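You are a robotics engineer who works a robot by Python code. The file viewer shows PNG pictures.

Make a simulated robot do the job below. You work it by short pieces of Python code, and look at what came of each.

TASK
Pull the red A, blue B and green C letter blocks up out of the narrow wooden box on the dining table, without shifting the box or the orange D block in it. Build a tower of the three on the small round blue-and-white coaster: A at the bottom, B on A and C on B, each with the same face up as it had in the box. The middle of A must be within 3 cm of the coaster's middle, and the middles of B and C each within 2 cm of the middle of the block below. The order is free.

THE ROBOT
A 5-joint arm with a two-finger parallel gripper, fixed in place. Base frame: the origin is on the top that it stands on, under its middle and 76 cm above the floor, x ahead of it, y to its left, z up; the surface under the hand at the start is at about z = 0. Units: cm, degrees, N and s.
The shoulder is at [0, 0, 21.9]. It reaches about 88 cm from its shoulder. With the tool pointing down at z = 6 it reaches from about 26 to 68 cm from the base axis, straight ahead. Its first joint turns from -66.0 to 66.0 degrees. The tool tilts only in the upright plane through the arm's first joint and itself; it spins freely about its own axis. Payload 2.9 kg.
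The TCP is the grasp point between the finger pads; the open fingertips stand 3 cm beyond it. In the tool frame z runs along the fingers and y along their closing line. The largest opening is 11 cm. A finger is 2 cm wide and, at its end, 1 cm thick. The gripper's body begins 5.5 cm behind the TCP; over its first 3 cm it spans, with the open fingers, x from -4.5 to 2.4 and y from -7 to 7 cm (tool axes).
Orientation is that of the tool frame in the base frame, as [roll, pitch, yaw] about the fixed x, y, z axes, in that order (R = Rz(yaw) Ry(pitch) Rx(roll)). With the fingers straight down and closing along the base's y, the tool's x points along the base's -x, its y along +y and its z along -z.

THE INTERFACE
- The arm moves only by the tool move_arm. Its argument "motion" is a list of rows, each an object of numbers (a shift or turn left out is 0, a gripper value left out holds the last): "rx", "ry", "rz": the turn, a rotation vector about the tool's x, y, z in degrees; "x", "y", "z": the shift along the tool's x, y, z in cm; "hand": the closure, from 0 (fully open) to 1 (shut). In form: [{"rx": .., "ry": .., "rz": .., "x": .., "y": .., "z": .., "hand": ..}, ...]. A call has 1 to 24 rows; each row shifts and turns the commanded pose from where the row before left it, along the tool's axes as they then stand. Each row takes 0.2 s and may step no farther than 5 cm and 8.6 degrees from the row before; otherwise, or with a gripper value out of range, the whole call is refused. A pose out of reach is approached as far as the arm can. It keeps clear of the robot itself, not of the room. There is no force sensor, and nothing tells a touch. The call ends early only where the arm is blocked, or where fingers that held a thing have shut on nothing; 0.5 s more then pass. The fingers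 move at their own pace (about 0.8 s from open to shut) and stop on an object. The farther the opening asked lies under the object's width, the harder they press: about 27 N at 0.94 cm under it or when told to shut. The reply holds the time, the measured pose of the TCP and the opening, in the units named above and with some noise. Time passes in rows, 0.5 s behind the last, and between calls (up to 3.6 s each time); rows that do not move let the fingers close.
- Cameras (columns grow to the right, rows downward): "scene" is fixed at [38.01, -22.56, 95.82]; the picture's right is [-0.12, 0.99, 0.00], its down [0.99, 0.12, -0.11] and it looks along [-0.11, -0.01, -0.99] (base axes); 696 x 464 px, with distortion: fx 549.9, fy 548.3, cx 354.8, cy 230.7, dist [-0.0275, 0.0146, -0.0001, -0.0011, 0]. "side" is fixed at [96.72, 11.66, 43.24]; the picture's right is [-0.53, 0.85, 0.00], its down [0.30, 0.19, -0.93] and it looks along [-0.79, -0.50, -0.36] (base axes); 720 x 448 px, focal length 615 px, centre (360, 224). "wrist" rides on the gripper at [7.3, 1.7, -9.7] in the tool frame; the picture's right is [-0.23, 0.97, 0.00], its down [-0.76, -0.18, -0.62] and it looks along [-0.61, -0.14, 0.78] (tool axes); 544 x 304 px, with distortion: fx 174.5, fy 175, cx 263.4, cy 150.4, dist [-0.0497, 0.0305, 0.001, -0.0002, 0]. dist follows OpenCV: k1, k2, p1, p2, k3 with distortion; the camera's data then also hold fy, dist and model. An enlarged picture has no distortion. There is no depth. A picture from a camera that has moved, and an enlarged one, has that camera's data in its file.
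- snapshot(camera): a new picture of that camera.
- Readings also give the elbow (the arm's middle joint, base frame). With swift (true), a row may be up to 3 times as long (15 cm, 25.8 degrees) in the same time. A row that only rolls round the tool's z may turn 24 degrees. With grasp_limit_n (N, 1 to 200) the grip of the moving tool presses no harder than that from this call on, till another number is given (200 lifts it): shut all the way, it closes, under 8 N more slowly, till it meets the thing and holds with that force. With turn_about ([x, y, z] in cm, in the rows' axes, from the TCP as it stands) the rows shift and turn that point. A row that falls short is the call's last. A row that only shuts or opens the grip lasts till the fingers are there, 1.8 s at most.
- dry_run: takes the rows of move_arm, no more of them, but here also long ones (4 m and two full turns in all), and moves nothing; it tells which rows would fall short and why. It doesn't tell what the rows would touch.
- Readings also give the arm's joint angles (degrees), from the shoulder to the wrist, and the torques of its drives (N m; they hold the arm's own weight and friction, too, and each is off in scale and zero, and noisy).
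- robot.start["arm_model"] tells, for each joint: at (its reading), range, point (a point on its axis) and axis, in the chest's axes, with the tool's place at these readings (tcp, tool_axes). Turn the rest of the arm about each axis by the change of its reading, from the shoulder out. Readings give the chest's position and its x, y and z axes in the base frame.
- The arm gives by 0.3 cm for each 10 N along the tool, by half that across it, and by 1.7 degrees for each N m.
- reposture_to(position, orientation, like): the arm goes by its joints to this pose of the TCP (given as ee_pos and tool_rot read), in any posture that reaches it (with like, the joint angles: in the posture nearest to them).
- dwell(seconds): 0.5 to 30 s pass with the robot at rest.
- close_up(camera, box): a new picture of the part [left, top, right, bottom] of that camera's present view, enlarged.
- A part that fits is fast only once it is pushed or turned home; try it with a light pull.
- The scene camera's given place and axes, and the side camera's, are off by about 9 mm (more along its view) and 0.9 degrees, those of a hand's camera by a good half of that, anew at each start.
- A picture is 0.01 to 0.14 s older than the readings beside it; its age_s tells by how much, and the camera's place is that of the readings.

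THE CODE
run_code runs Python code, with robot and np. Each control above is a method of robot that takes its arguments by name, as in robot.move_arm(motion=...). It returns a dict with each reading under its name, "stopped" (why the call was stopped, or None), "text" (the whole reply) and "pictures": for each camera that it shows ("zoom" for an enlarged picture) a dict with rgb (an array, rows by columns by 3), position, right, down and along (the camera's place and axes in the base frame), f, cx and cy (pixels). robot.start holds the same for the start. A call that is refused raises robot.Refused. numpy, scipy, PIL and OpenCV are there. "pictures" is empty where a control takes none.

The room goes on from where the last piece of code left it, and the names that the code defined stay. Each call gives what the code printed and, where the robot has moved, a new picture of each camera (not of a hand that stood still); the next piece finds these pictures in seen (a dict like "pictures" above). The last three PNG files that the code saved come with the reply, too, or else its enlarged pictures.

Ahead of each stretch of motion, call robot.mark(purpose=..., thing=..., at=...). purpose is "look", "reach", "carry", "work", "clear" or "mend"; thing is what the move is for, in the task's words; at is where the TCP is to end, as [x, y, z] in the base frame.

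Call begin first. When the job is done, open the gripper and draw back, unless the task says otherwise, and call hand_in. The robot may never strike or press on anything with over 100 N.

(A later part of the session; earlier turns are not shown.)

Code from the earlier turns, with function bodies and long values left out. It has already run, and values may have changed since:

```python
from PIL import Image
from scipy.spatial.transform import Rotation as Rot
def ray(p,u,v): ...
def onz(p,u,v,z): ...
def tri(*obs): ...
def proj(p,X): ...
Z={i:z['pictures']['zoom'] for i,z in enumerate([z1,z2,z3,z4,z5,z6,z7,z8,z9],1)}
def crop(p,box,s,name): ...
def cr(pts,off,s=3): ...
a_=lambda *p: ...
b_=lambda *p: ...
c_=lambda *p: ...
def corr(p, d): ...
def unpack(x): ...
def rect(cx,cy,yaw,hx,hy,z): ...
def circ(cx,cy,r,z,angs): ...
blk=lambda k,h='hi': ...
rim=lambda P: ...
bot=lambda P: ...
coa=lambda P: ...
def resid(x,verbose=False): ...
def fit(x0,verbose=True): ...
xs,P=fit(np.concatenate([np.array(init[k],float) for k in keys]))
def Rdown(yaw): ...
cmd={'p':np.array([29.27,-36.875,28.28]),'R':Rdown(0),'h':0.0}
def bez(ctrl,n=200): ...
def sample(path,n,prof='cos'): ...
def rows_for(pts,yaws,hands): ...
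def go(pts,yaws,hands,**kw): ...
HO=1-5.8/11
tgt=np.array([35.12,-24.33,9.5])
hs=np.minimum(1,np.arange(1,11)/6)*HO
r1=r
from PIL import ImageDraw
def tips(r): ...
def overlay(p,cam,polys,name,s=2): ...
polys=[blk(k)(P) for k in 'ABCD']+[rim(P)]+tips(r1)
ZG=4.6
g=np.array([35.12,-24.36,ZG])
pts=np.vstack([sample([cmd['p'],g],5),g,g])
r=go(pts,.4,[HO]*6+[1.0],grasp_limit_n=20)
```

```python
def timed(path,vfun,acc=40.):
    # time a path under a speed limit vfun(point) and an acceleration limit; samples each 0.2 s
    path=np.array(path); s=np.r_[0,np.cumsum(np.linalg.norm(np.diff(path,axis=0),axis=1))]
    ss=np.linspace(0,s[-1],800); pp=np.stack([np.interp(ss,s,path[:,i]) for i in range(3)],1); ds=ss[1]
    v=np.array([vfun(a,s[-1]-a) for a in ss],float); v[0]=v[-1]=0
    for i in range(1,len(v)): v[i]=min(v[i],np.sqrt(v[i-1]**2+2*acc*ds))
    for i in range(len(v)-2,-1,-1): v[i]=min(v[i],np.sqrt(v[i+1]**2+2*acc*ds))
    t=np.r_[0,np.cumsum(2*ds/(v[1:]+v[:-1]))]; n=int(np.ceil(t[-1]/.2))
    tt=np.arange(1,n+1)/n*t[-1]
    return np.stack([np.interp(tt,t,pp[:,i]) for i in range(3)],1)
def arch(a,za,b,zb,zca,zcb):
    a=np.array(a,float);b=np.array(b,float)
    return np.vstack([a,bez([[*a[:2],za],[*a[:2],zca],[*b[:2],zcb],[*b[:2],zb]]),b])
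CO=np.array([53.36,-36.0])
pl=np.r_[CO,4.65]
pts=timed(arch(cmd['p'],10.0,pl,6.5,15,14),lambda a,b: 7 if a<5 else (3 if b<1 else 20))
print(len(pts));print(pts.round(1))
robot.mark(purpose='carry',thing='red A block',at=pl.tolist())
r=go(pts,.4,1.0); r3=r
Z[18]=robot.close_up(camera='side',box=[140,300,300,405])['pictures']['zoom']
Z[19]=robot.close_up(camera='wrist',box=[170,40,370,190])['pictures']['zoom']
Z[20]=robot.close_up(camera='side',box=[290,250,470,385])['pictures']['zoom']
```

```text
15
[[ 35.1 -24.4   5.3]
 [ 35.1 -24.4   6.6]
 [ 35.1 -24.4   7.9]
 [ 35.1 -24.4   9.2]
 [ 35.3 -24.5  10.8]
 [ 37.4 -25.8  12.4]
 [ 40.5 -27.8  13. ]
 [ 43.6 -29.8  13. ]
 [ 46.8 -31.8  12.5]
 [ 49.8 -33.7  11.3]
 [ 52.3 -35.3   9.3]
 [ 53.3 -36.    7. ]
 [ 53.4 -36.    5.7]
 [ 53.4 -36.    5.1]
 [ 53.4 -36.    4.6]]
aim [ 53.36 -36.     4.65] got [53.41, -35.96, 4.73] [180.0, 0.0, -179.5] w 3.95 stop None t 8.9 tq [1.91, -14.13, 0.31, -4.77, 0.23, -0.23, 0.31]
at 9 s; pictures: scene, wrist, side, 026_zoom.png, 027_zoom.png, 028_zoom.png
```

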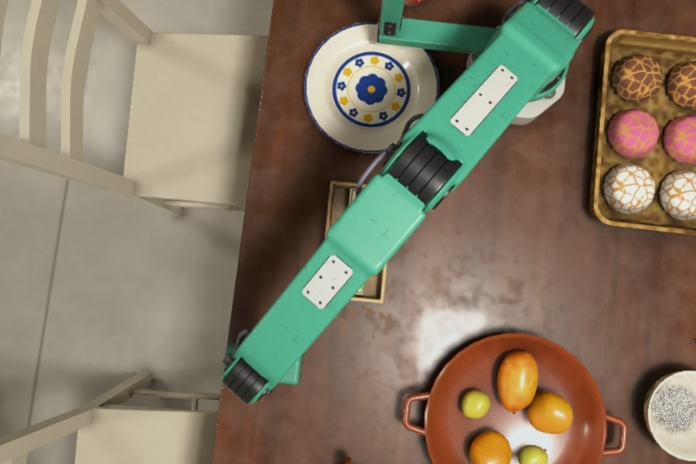

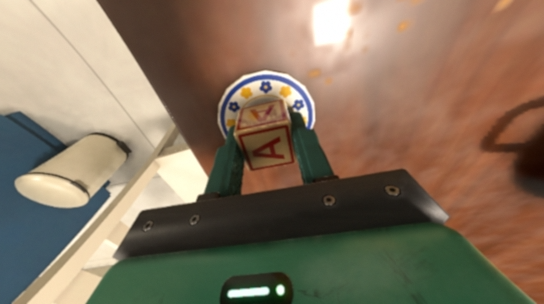

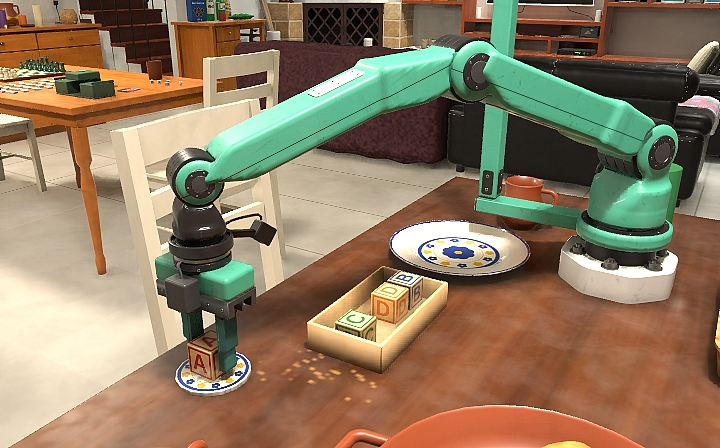

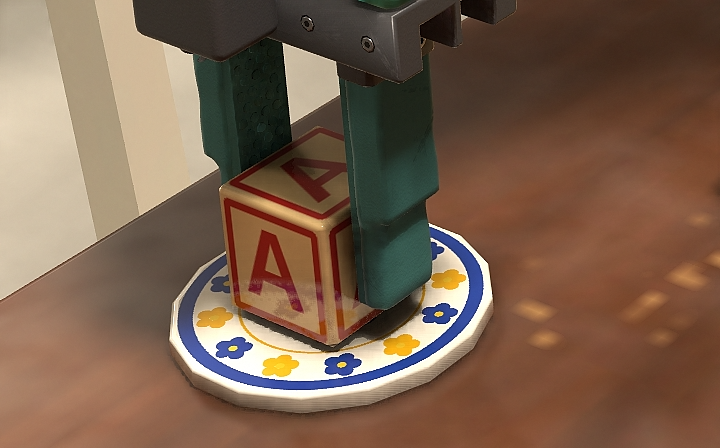

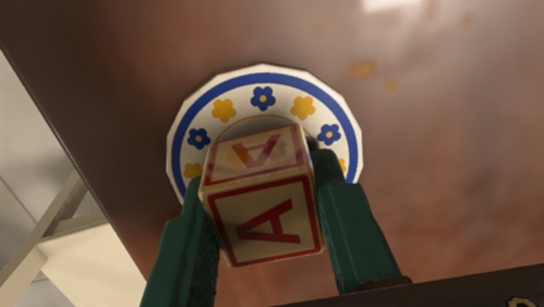

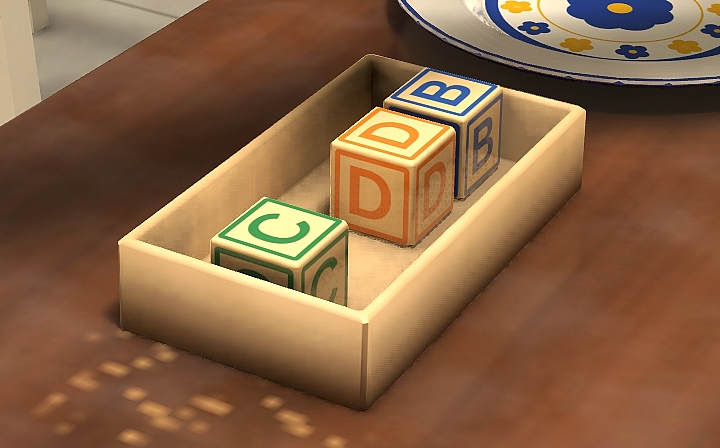

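```python
pl=np.r_[CO,4.47]
robot.mark(purpose='carry',thing='red A block',at=pl.tolist())
r=go([pl],.4,1.0)
robot.mark(purpose='clear',thing='red A block',at=pl.tolist())
r=go([pl],.4,HO)
assert r['width']>5.3
gB=np.array([25.95,-24.49,ZG])
pts=timed(arch(cmd['p'],8.3,gB,9.0,14,14.5),lambda a,b: 10 if a<3.5 else (7 if b<4.5 else 22))
print(len(pts))
robot.mark(purpose='reach',thing='blue B block',at=gB.tolist())
n=len(pts)
r=go(np.vstack([pts,gB,gB]),.4,[HO]*(n+1)+[1.0]); r4=r
Z[21]=robot.close_up(camera='side',box=[140,300,300,405])['pictures']['zoom']
Z[22]=robot.close_up(camera='wrist',box=[170,40,370,190])['pictures']['zoom']
Z[23]=robot.close_up(camera='side',box=[290,250,470,385])['pictures']['zoom']
```

```text
aim [ 53.36 -36.     4.47] got [53.35, -36.04, 4.54] [180.0, 0.0, -179.5] w 3.95 stop None t 9.7 tq [1.93, -13.32, 0.42, -4.48, 0.25, -0.24, 0.32]
aim [ 53.36 -36.     4.47] got [53.34, -36.04, 4.49] [180.0, 0.0, -179.5] w 5.84 stop None t 11.1 tq [1.94, -14.87, 0.41, -4.86, 0.23, -0.1, 0.3]
15
aim [ 25.95 -24.49   4.6 ] got [25.94, -24.48, 4.75] [180.0, 0.0, -179.5] w 3.98 stop None t 16.1 tq [1.89, -7.66, 0.29, -2.94, 0.23, -0.16, 0.3]
at 16 s; pictures: scene, wrist, side, 033_zoom.png, 034_zoom.png, 035_zoom.png
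```

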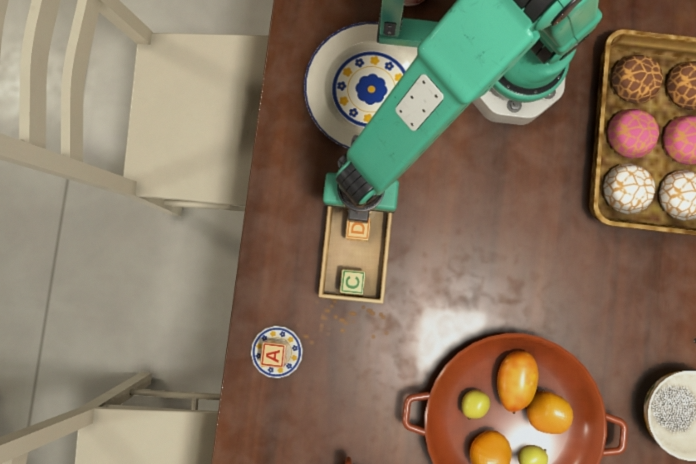

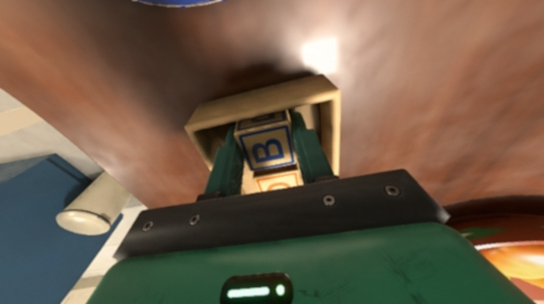

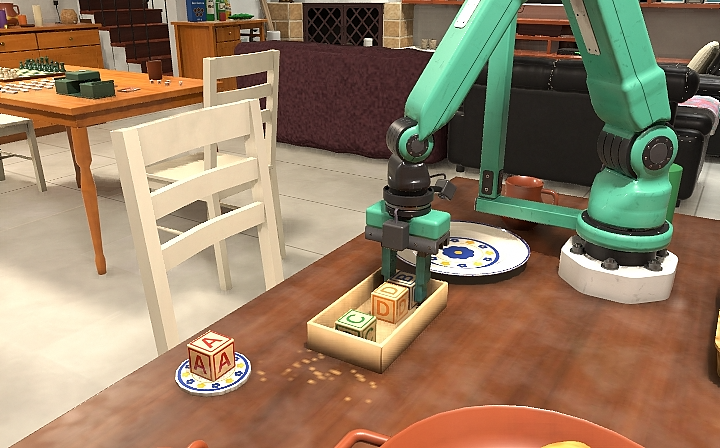

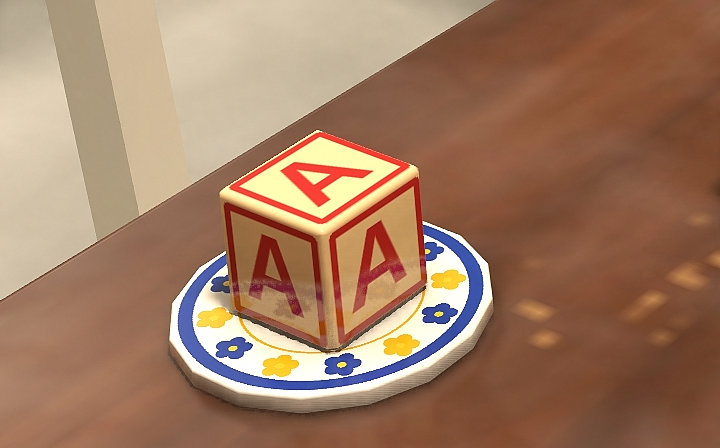

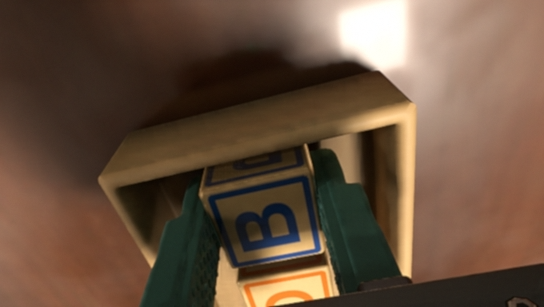

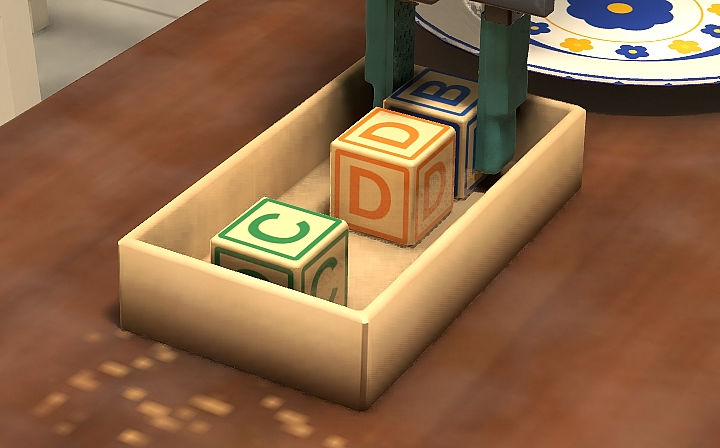

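```python
pl=np.r_[CO,8.56]
pts=timed(arch(cmd['p'],10.0,pl,10.5,17,18),lambda a,b: 7 if a<5 else (3 if b<1 else 20))
print(len(pts));print(pts.round(1))
robot.mark(purpose='carry',thing='blue B block',at=pl.tolist())
r=go(pts,.4,1.0); r5=r
Z[24]=robot.close_up(camera='side',box=[120,275,320,405])['pictures']['zoom']
Z[25]=robot.close_up(camera='wrist',box=[170,40,370,190])['pictures']['zoom']
Z[26]=robot.close_up(camera='side',box=[290,250,470,385])['pictures']['zoom']
```

```text
17
[[ 26.  -24.5   5.3]
 [ 26.  -24.5   6.6]
 [ 26.  -24.5   8. ]
 [ 26.  -24.5   9.3]
 [ 26.2 -24.6  11. ]
 [ 28.2 -25.4  13.1]
 [ 31.5 -26.8  14.5]
 [ 34.9 -28.2  15.3]
 [ 38.3 -29.7  15.6]
 [ 41.8 -31.2  15.7]
 [ 45.3 -32.6  15.4]
 [ 48.7 -34.   14.7]
 [ 51.9 -35.4  13.2]
 [ 53.3 -36.   11. ]
 [ 53.4 -36.    9.6]
 [ 53.4 -36.    9. ]
 [ 53.4 -36.    8.6]]
aim [ 53.36 -36.     8.56] got [53.37, -35.94, 8.79] [180.0, 0.0, -179.5] w 3.98 stop None t 19.9 tq [2.42, -14.31, 0.41, -4.48, 0.22, -0.19, 0.28]
at 20 s; pictures: scene, wrist, side, 038_zoom.png, 039_zoom.png, 040_zoom.png
```

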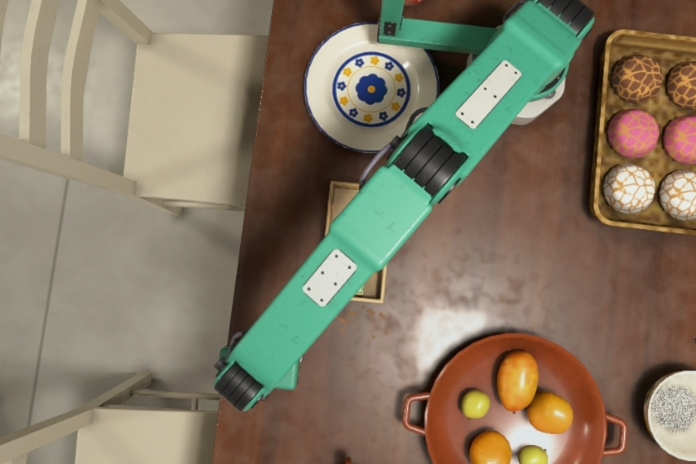

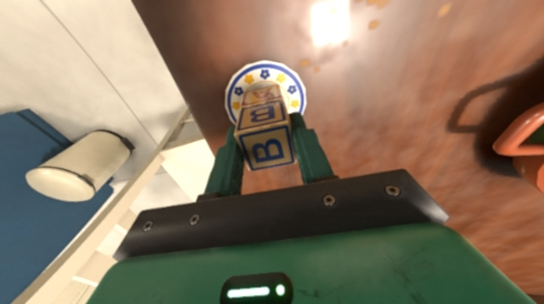

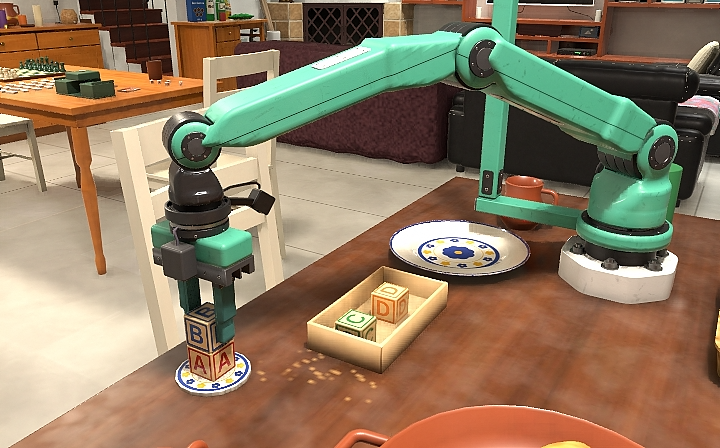

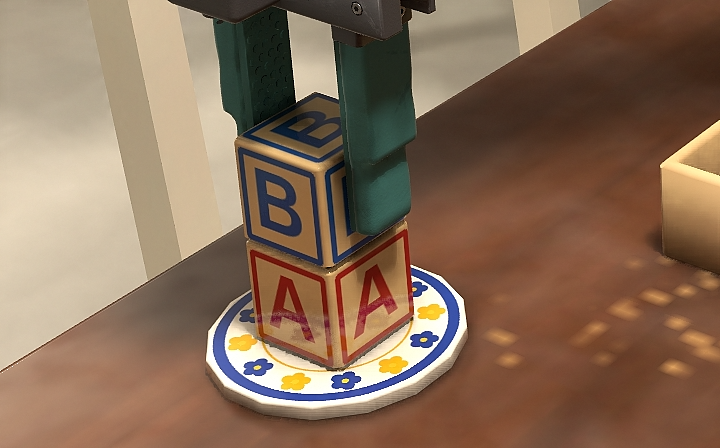

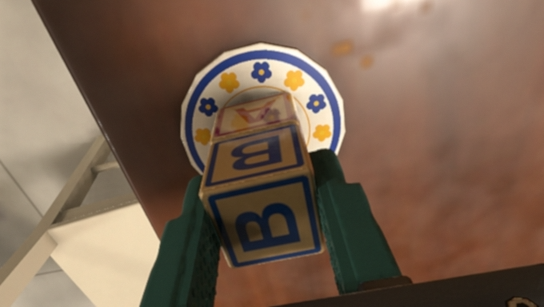

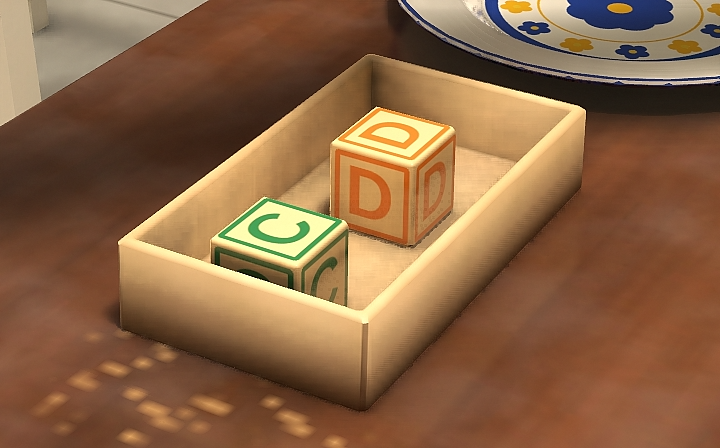

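```python
robot.mark(purpose='clear',thing='blue B block',at=pl.tolist())
r=go([pl],.4,HO)
assert r['width']>5.3
gC=np.array([39.72,-24.28,ZG])
pts=timed(arch(cmd['p'],12.3,gC,9.0,16.5,15),lambda a,b: 10 if a<3.5 else (7 if b<4.5 else 20))
n=len(pts);print(n)
robot.mark(purpose='reach',thing='green C block',at=gC.tolist())
r=go(np.vstack([pts,gC,gC]),.4,[HO]*(n+1)+[1.0]); r6=r
Z[27]=robot.close_up(camera='side',box=[120,275,320,405])['pictures']['zoom']
Z[28]=robot.close_up(camera='wrist',box=[170,40,370,190])['pictures']['zoom']
Z[29]=robot.close_up(camera='side',box=[290,250,470,385])['pictures']['zoom']
```

```text
aim [ 53.36 -36.     8.56] got [53.28, -36.0, 8.46] [180.0, 0.0, -179.5] w 5.86 stop None t 20.7 tq [1.85, -14.42, 0.31, -4.76, 0.25, -0.18, 0.32]
13
aim [ 39.72 -24.28   4.6 ] got [39.74, -24.34, 4.77] [180.0, 0.0, -179.5] w 3.95 stop None t 25.3 tq [1.88, -10.25, 0.31, -3.61, 0.25, -0.16, 0.31]
at 25 s; pictures: scene, wrist, side, 044_zoom.png, 045_zoom.png, 046_zoom.png
```

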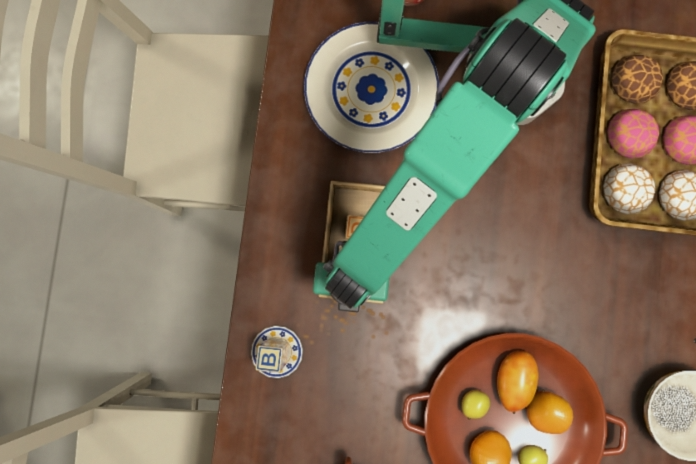

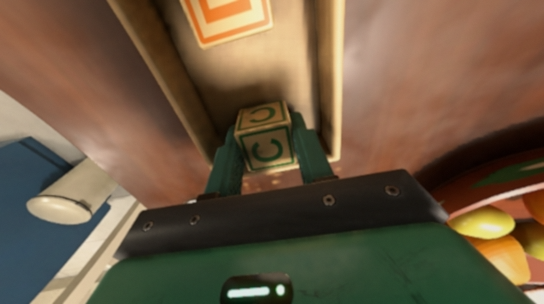

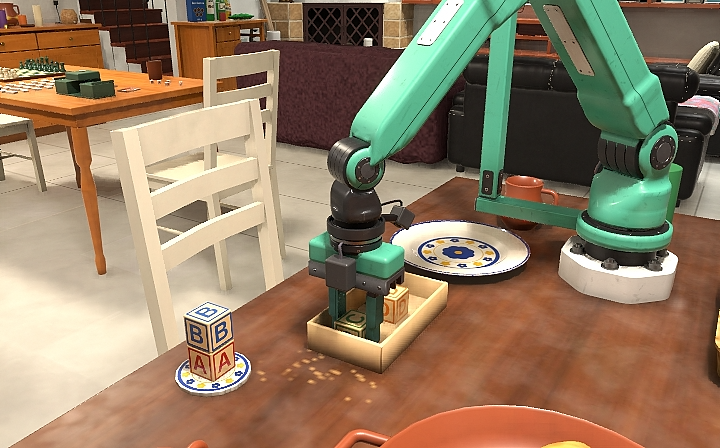

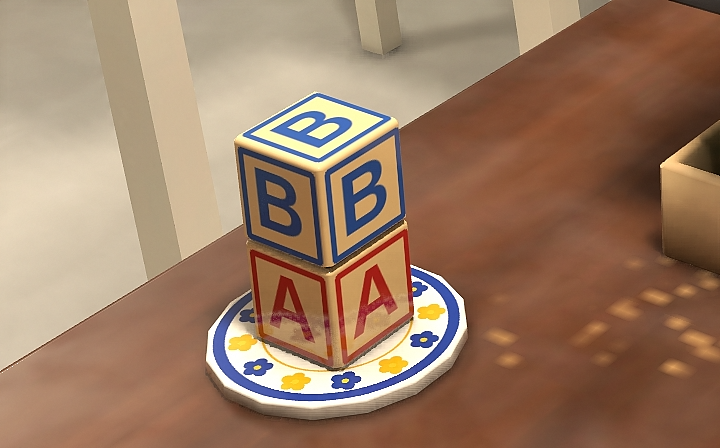

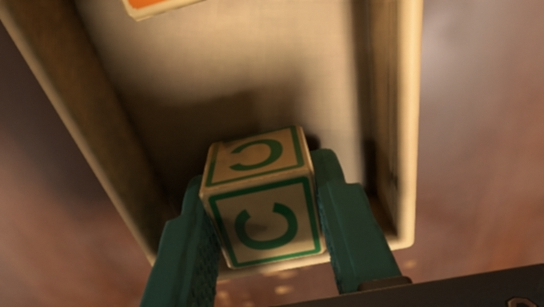

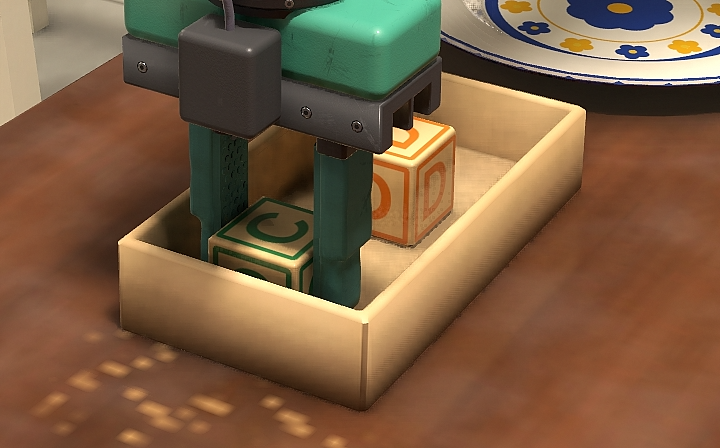

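```python
pl=np.r_[CO,12.57]
pts=timed(arch(cmd['p'],10.0,pl,14.3,18,20),lambda a,b: 7 if a<5 else (3 if b<1 else 18))
print(len(pts));print(pts.round(1))
t=robot.dry_run(motion=rows_for(pts,.4,1.0)[0])['text'];print(t)
assert 'every row' in t
robot.mark(purpose='carry',thing='green C block',at=pl.tolist())
r=go(pts,.4,1.0); r7=r
Z[30]=robot.close_up(camera='side',box=[100,250,340,405])['pictures']['zoom']
Z[31]=robot.close_up(camera='wrist',box=[170,40,370,190])['pictures']['zoom']
```

```text
14
[[ 39.7 -24.3   5.4]
 [ 39.7 -24.3   6.7]
 [ 39.7 -24.3   8.1]
 [ 39.7 -24.3   9.5]
 [ 39.9 -24.4  11.5]
 [ 41.3 -25.6  14.3]
 [ 43.6 -27.6  16.1]
 [ 46.1 -29.8  17.2]
 [ 48.8 -32.1  17.6]
 [ 51.4 -34.4  17.1]
 [ 53.2 -35.9  15.2]
 [ 53.4 -36.   13.7]
 [ 53.4 -36.   13. ]
 [ 53.4 -36.   12.6]]
every row is in reach
aim [ 53.36 -36.    12.57] got [53.29, -36.12, 12.65] [180.0, 0.0, -179.5] w 3.95 stop None t 28.5 tq [1.64, -14.16, 0.31, -4.48, 0.26, -0.23, 0.36]
at 29 s; pictures: scene, wrist, side, 050_zoom.png, 051_zoom.png
```

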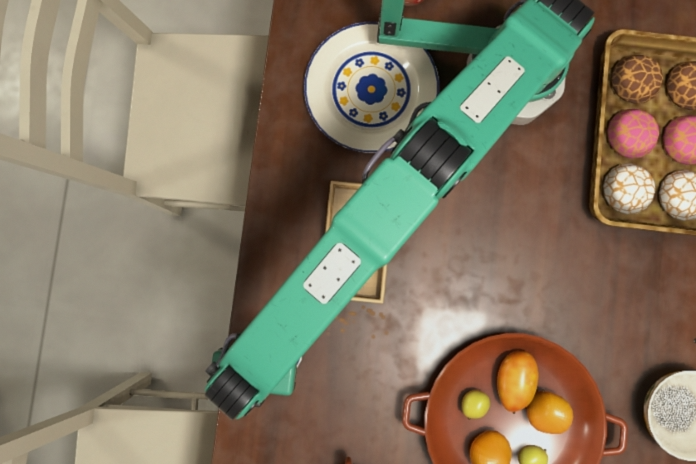

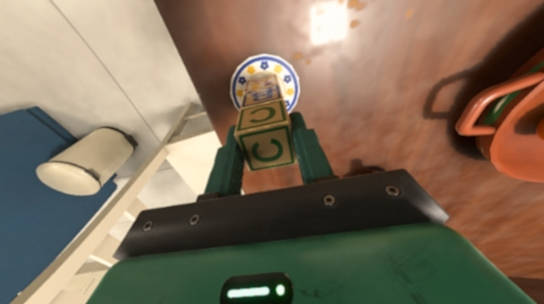

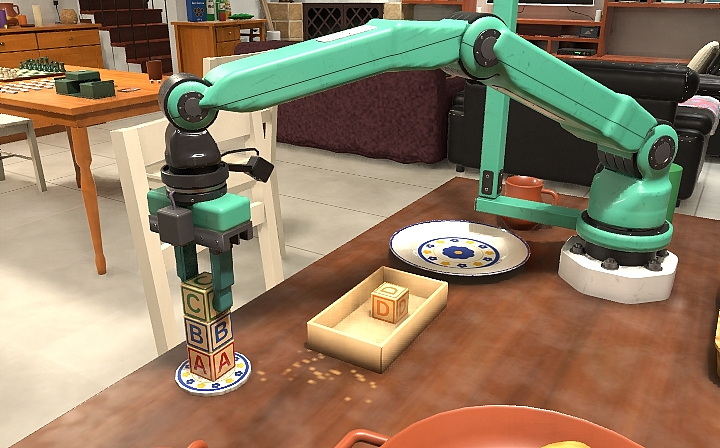

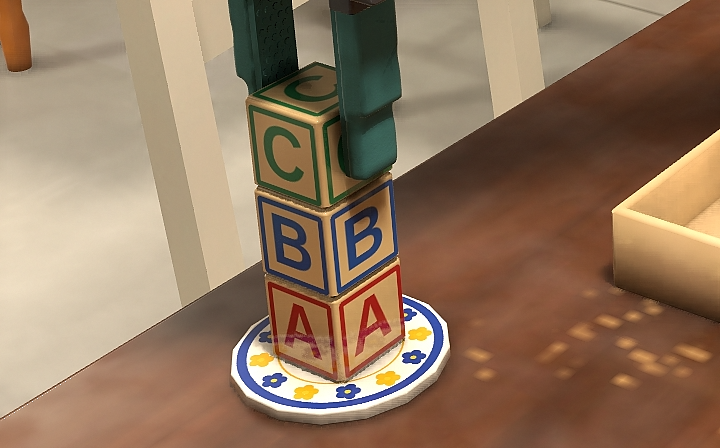

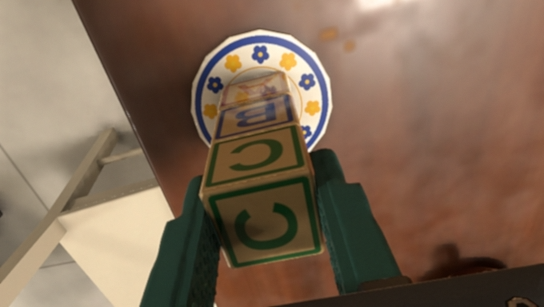

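```python
end=np.array([42,-36,26.])
pts=timed(np.vstack([pl,bez([[*CO,16.5],[*CO,24],end])]),lambda a,b: 10 if a<3.5 else 20)
t=robot.dry_run(motion=rows_for(pts,.4,0.0)[0])['text'];print(t)
assert 'every row' in t
robot.mark(purpose='clear',thing='green C block',at=end.tolist())
r=go([pl],.4,HO)
assert r['width']>5.3
n=len(pts)
r=go(pts,.4,HO*np.maximum(0,1-np.arange(1,n+1)/4))
Z[32]=robot.close_up(camera='side',box=[100,250,340,405])['pictures']['zoom']
Z[33]=robot.close_up(camera='side',box=[290,250,470,385])['pictures']['zoom']
Z[34]=robot.close_up(camera='wrist',box=[190,80,350,190])['pictures']['zoom']
```

```text
every row is in reach
aim [ 53.36 -36.    12.57] got [53.29, -36.11, 12.64] [180.0, 0.0, -179.5] w 5.87 stop None t 29.1 tq [1.88, -14.25, 0.34, -5.01, 0.22, -0.16, 0.3]
aim [ 42. -36.  26.] got [42.07, -36.06, 26.08] [180.0, 0.0, -179.5] w 11.02 stop None t 31.5 tq [2.33, -11.88, 0.37, -4.71, 0.25, -0.09, 0.25]
at 31 s; pictures: scene, wrist, side, 056_zoom.png, 057_zoom.png, 058_zoom.png
```

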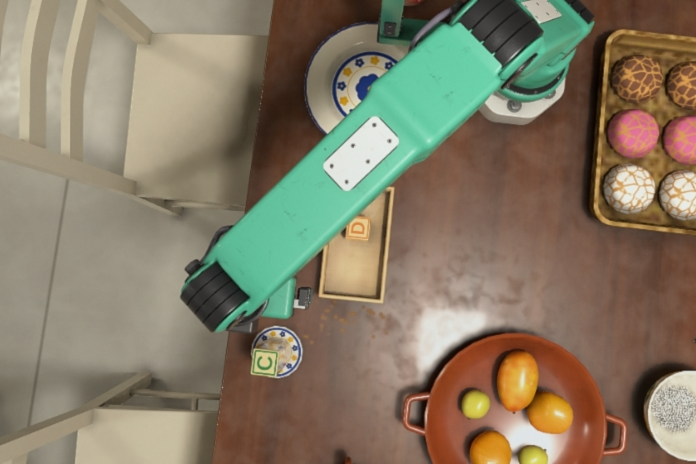

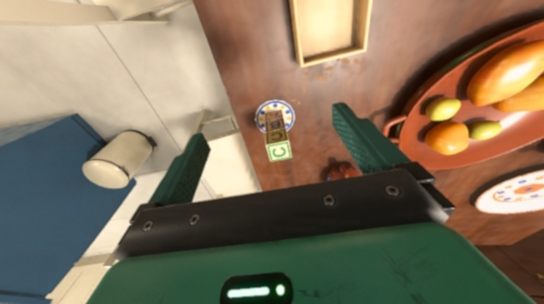

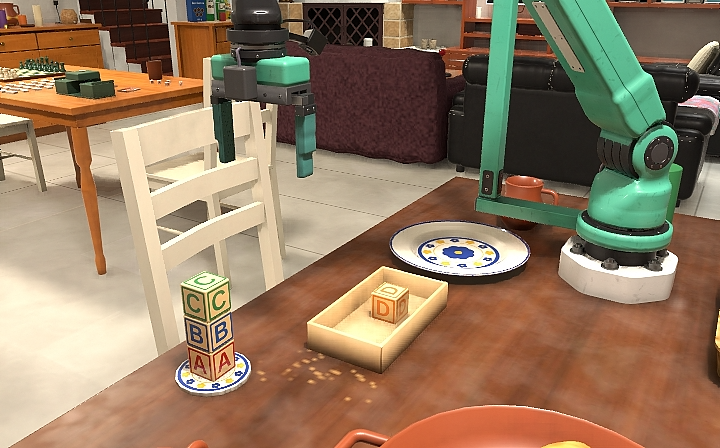

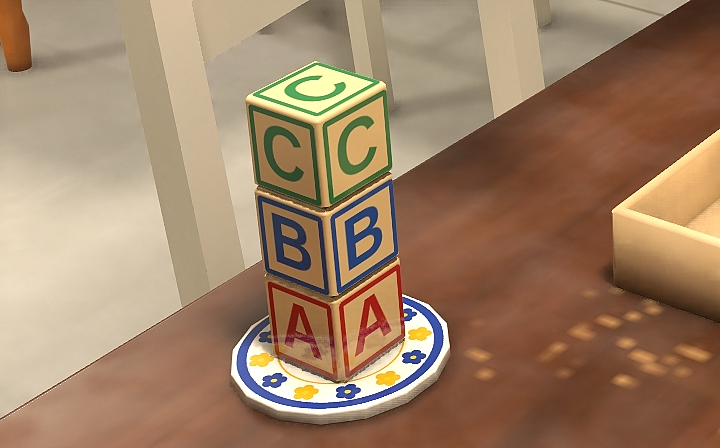

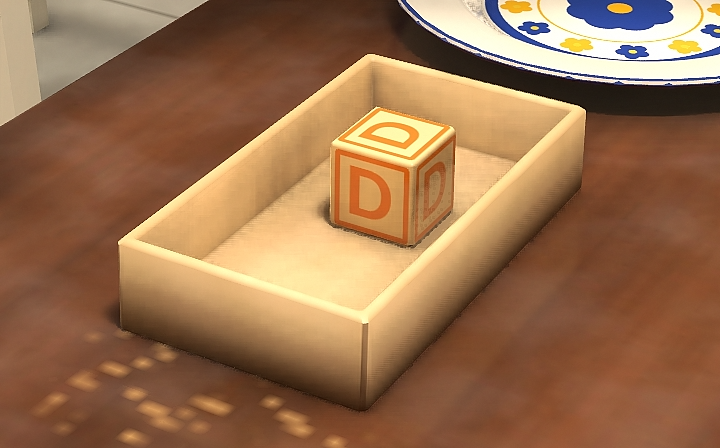

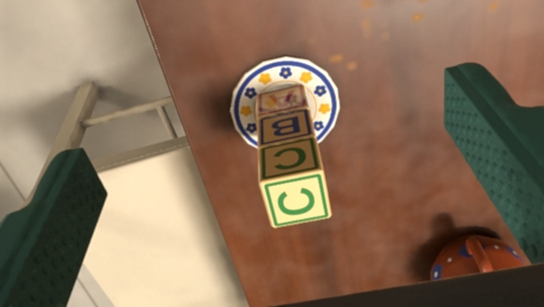

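```python
for k,p,uv,z in(('A',Z[21],(320,175),4.6),('B',Z[27],(318,127),8.6),('C',Z[32],(316,89),12.6)):
    print(k,(onz(corr(p,P['side']),*uv,z)[:2]-CO).round(2))
print('C scene',(onz(corr(seen['scene'],P['scene']),264,362.5,12.6)[:2]-CO).round(2))
```

```text
A [-0.06 -0.07]
B [0.05 0.04]
C [0.04 0.04]
C scene [-0.01 -0.08]
at 31 s; pictures: none, as the robot has not moved
```

Request:
hand_in()

```text
Handed in.
```

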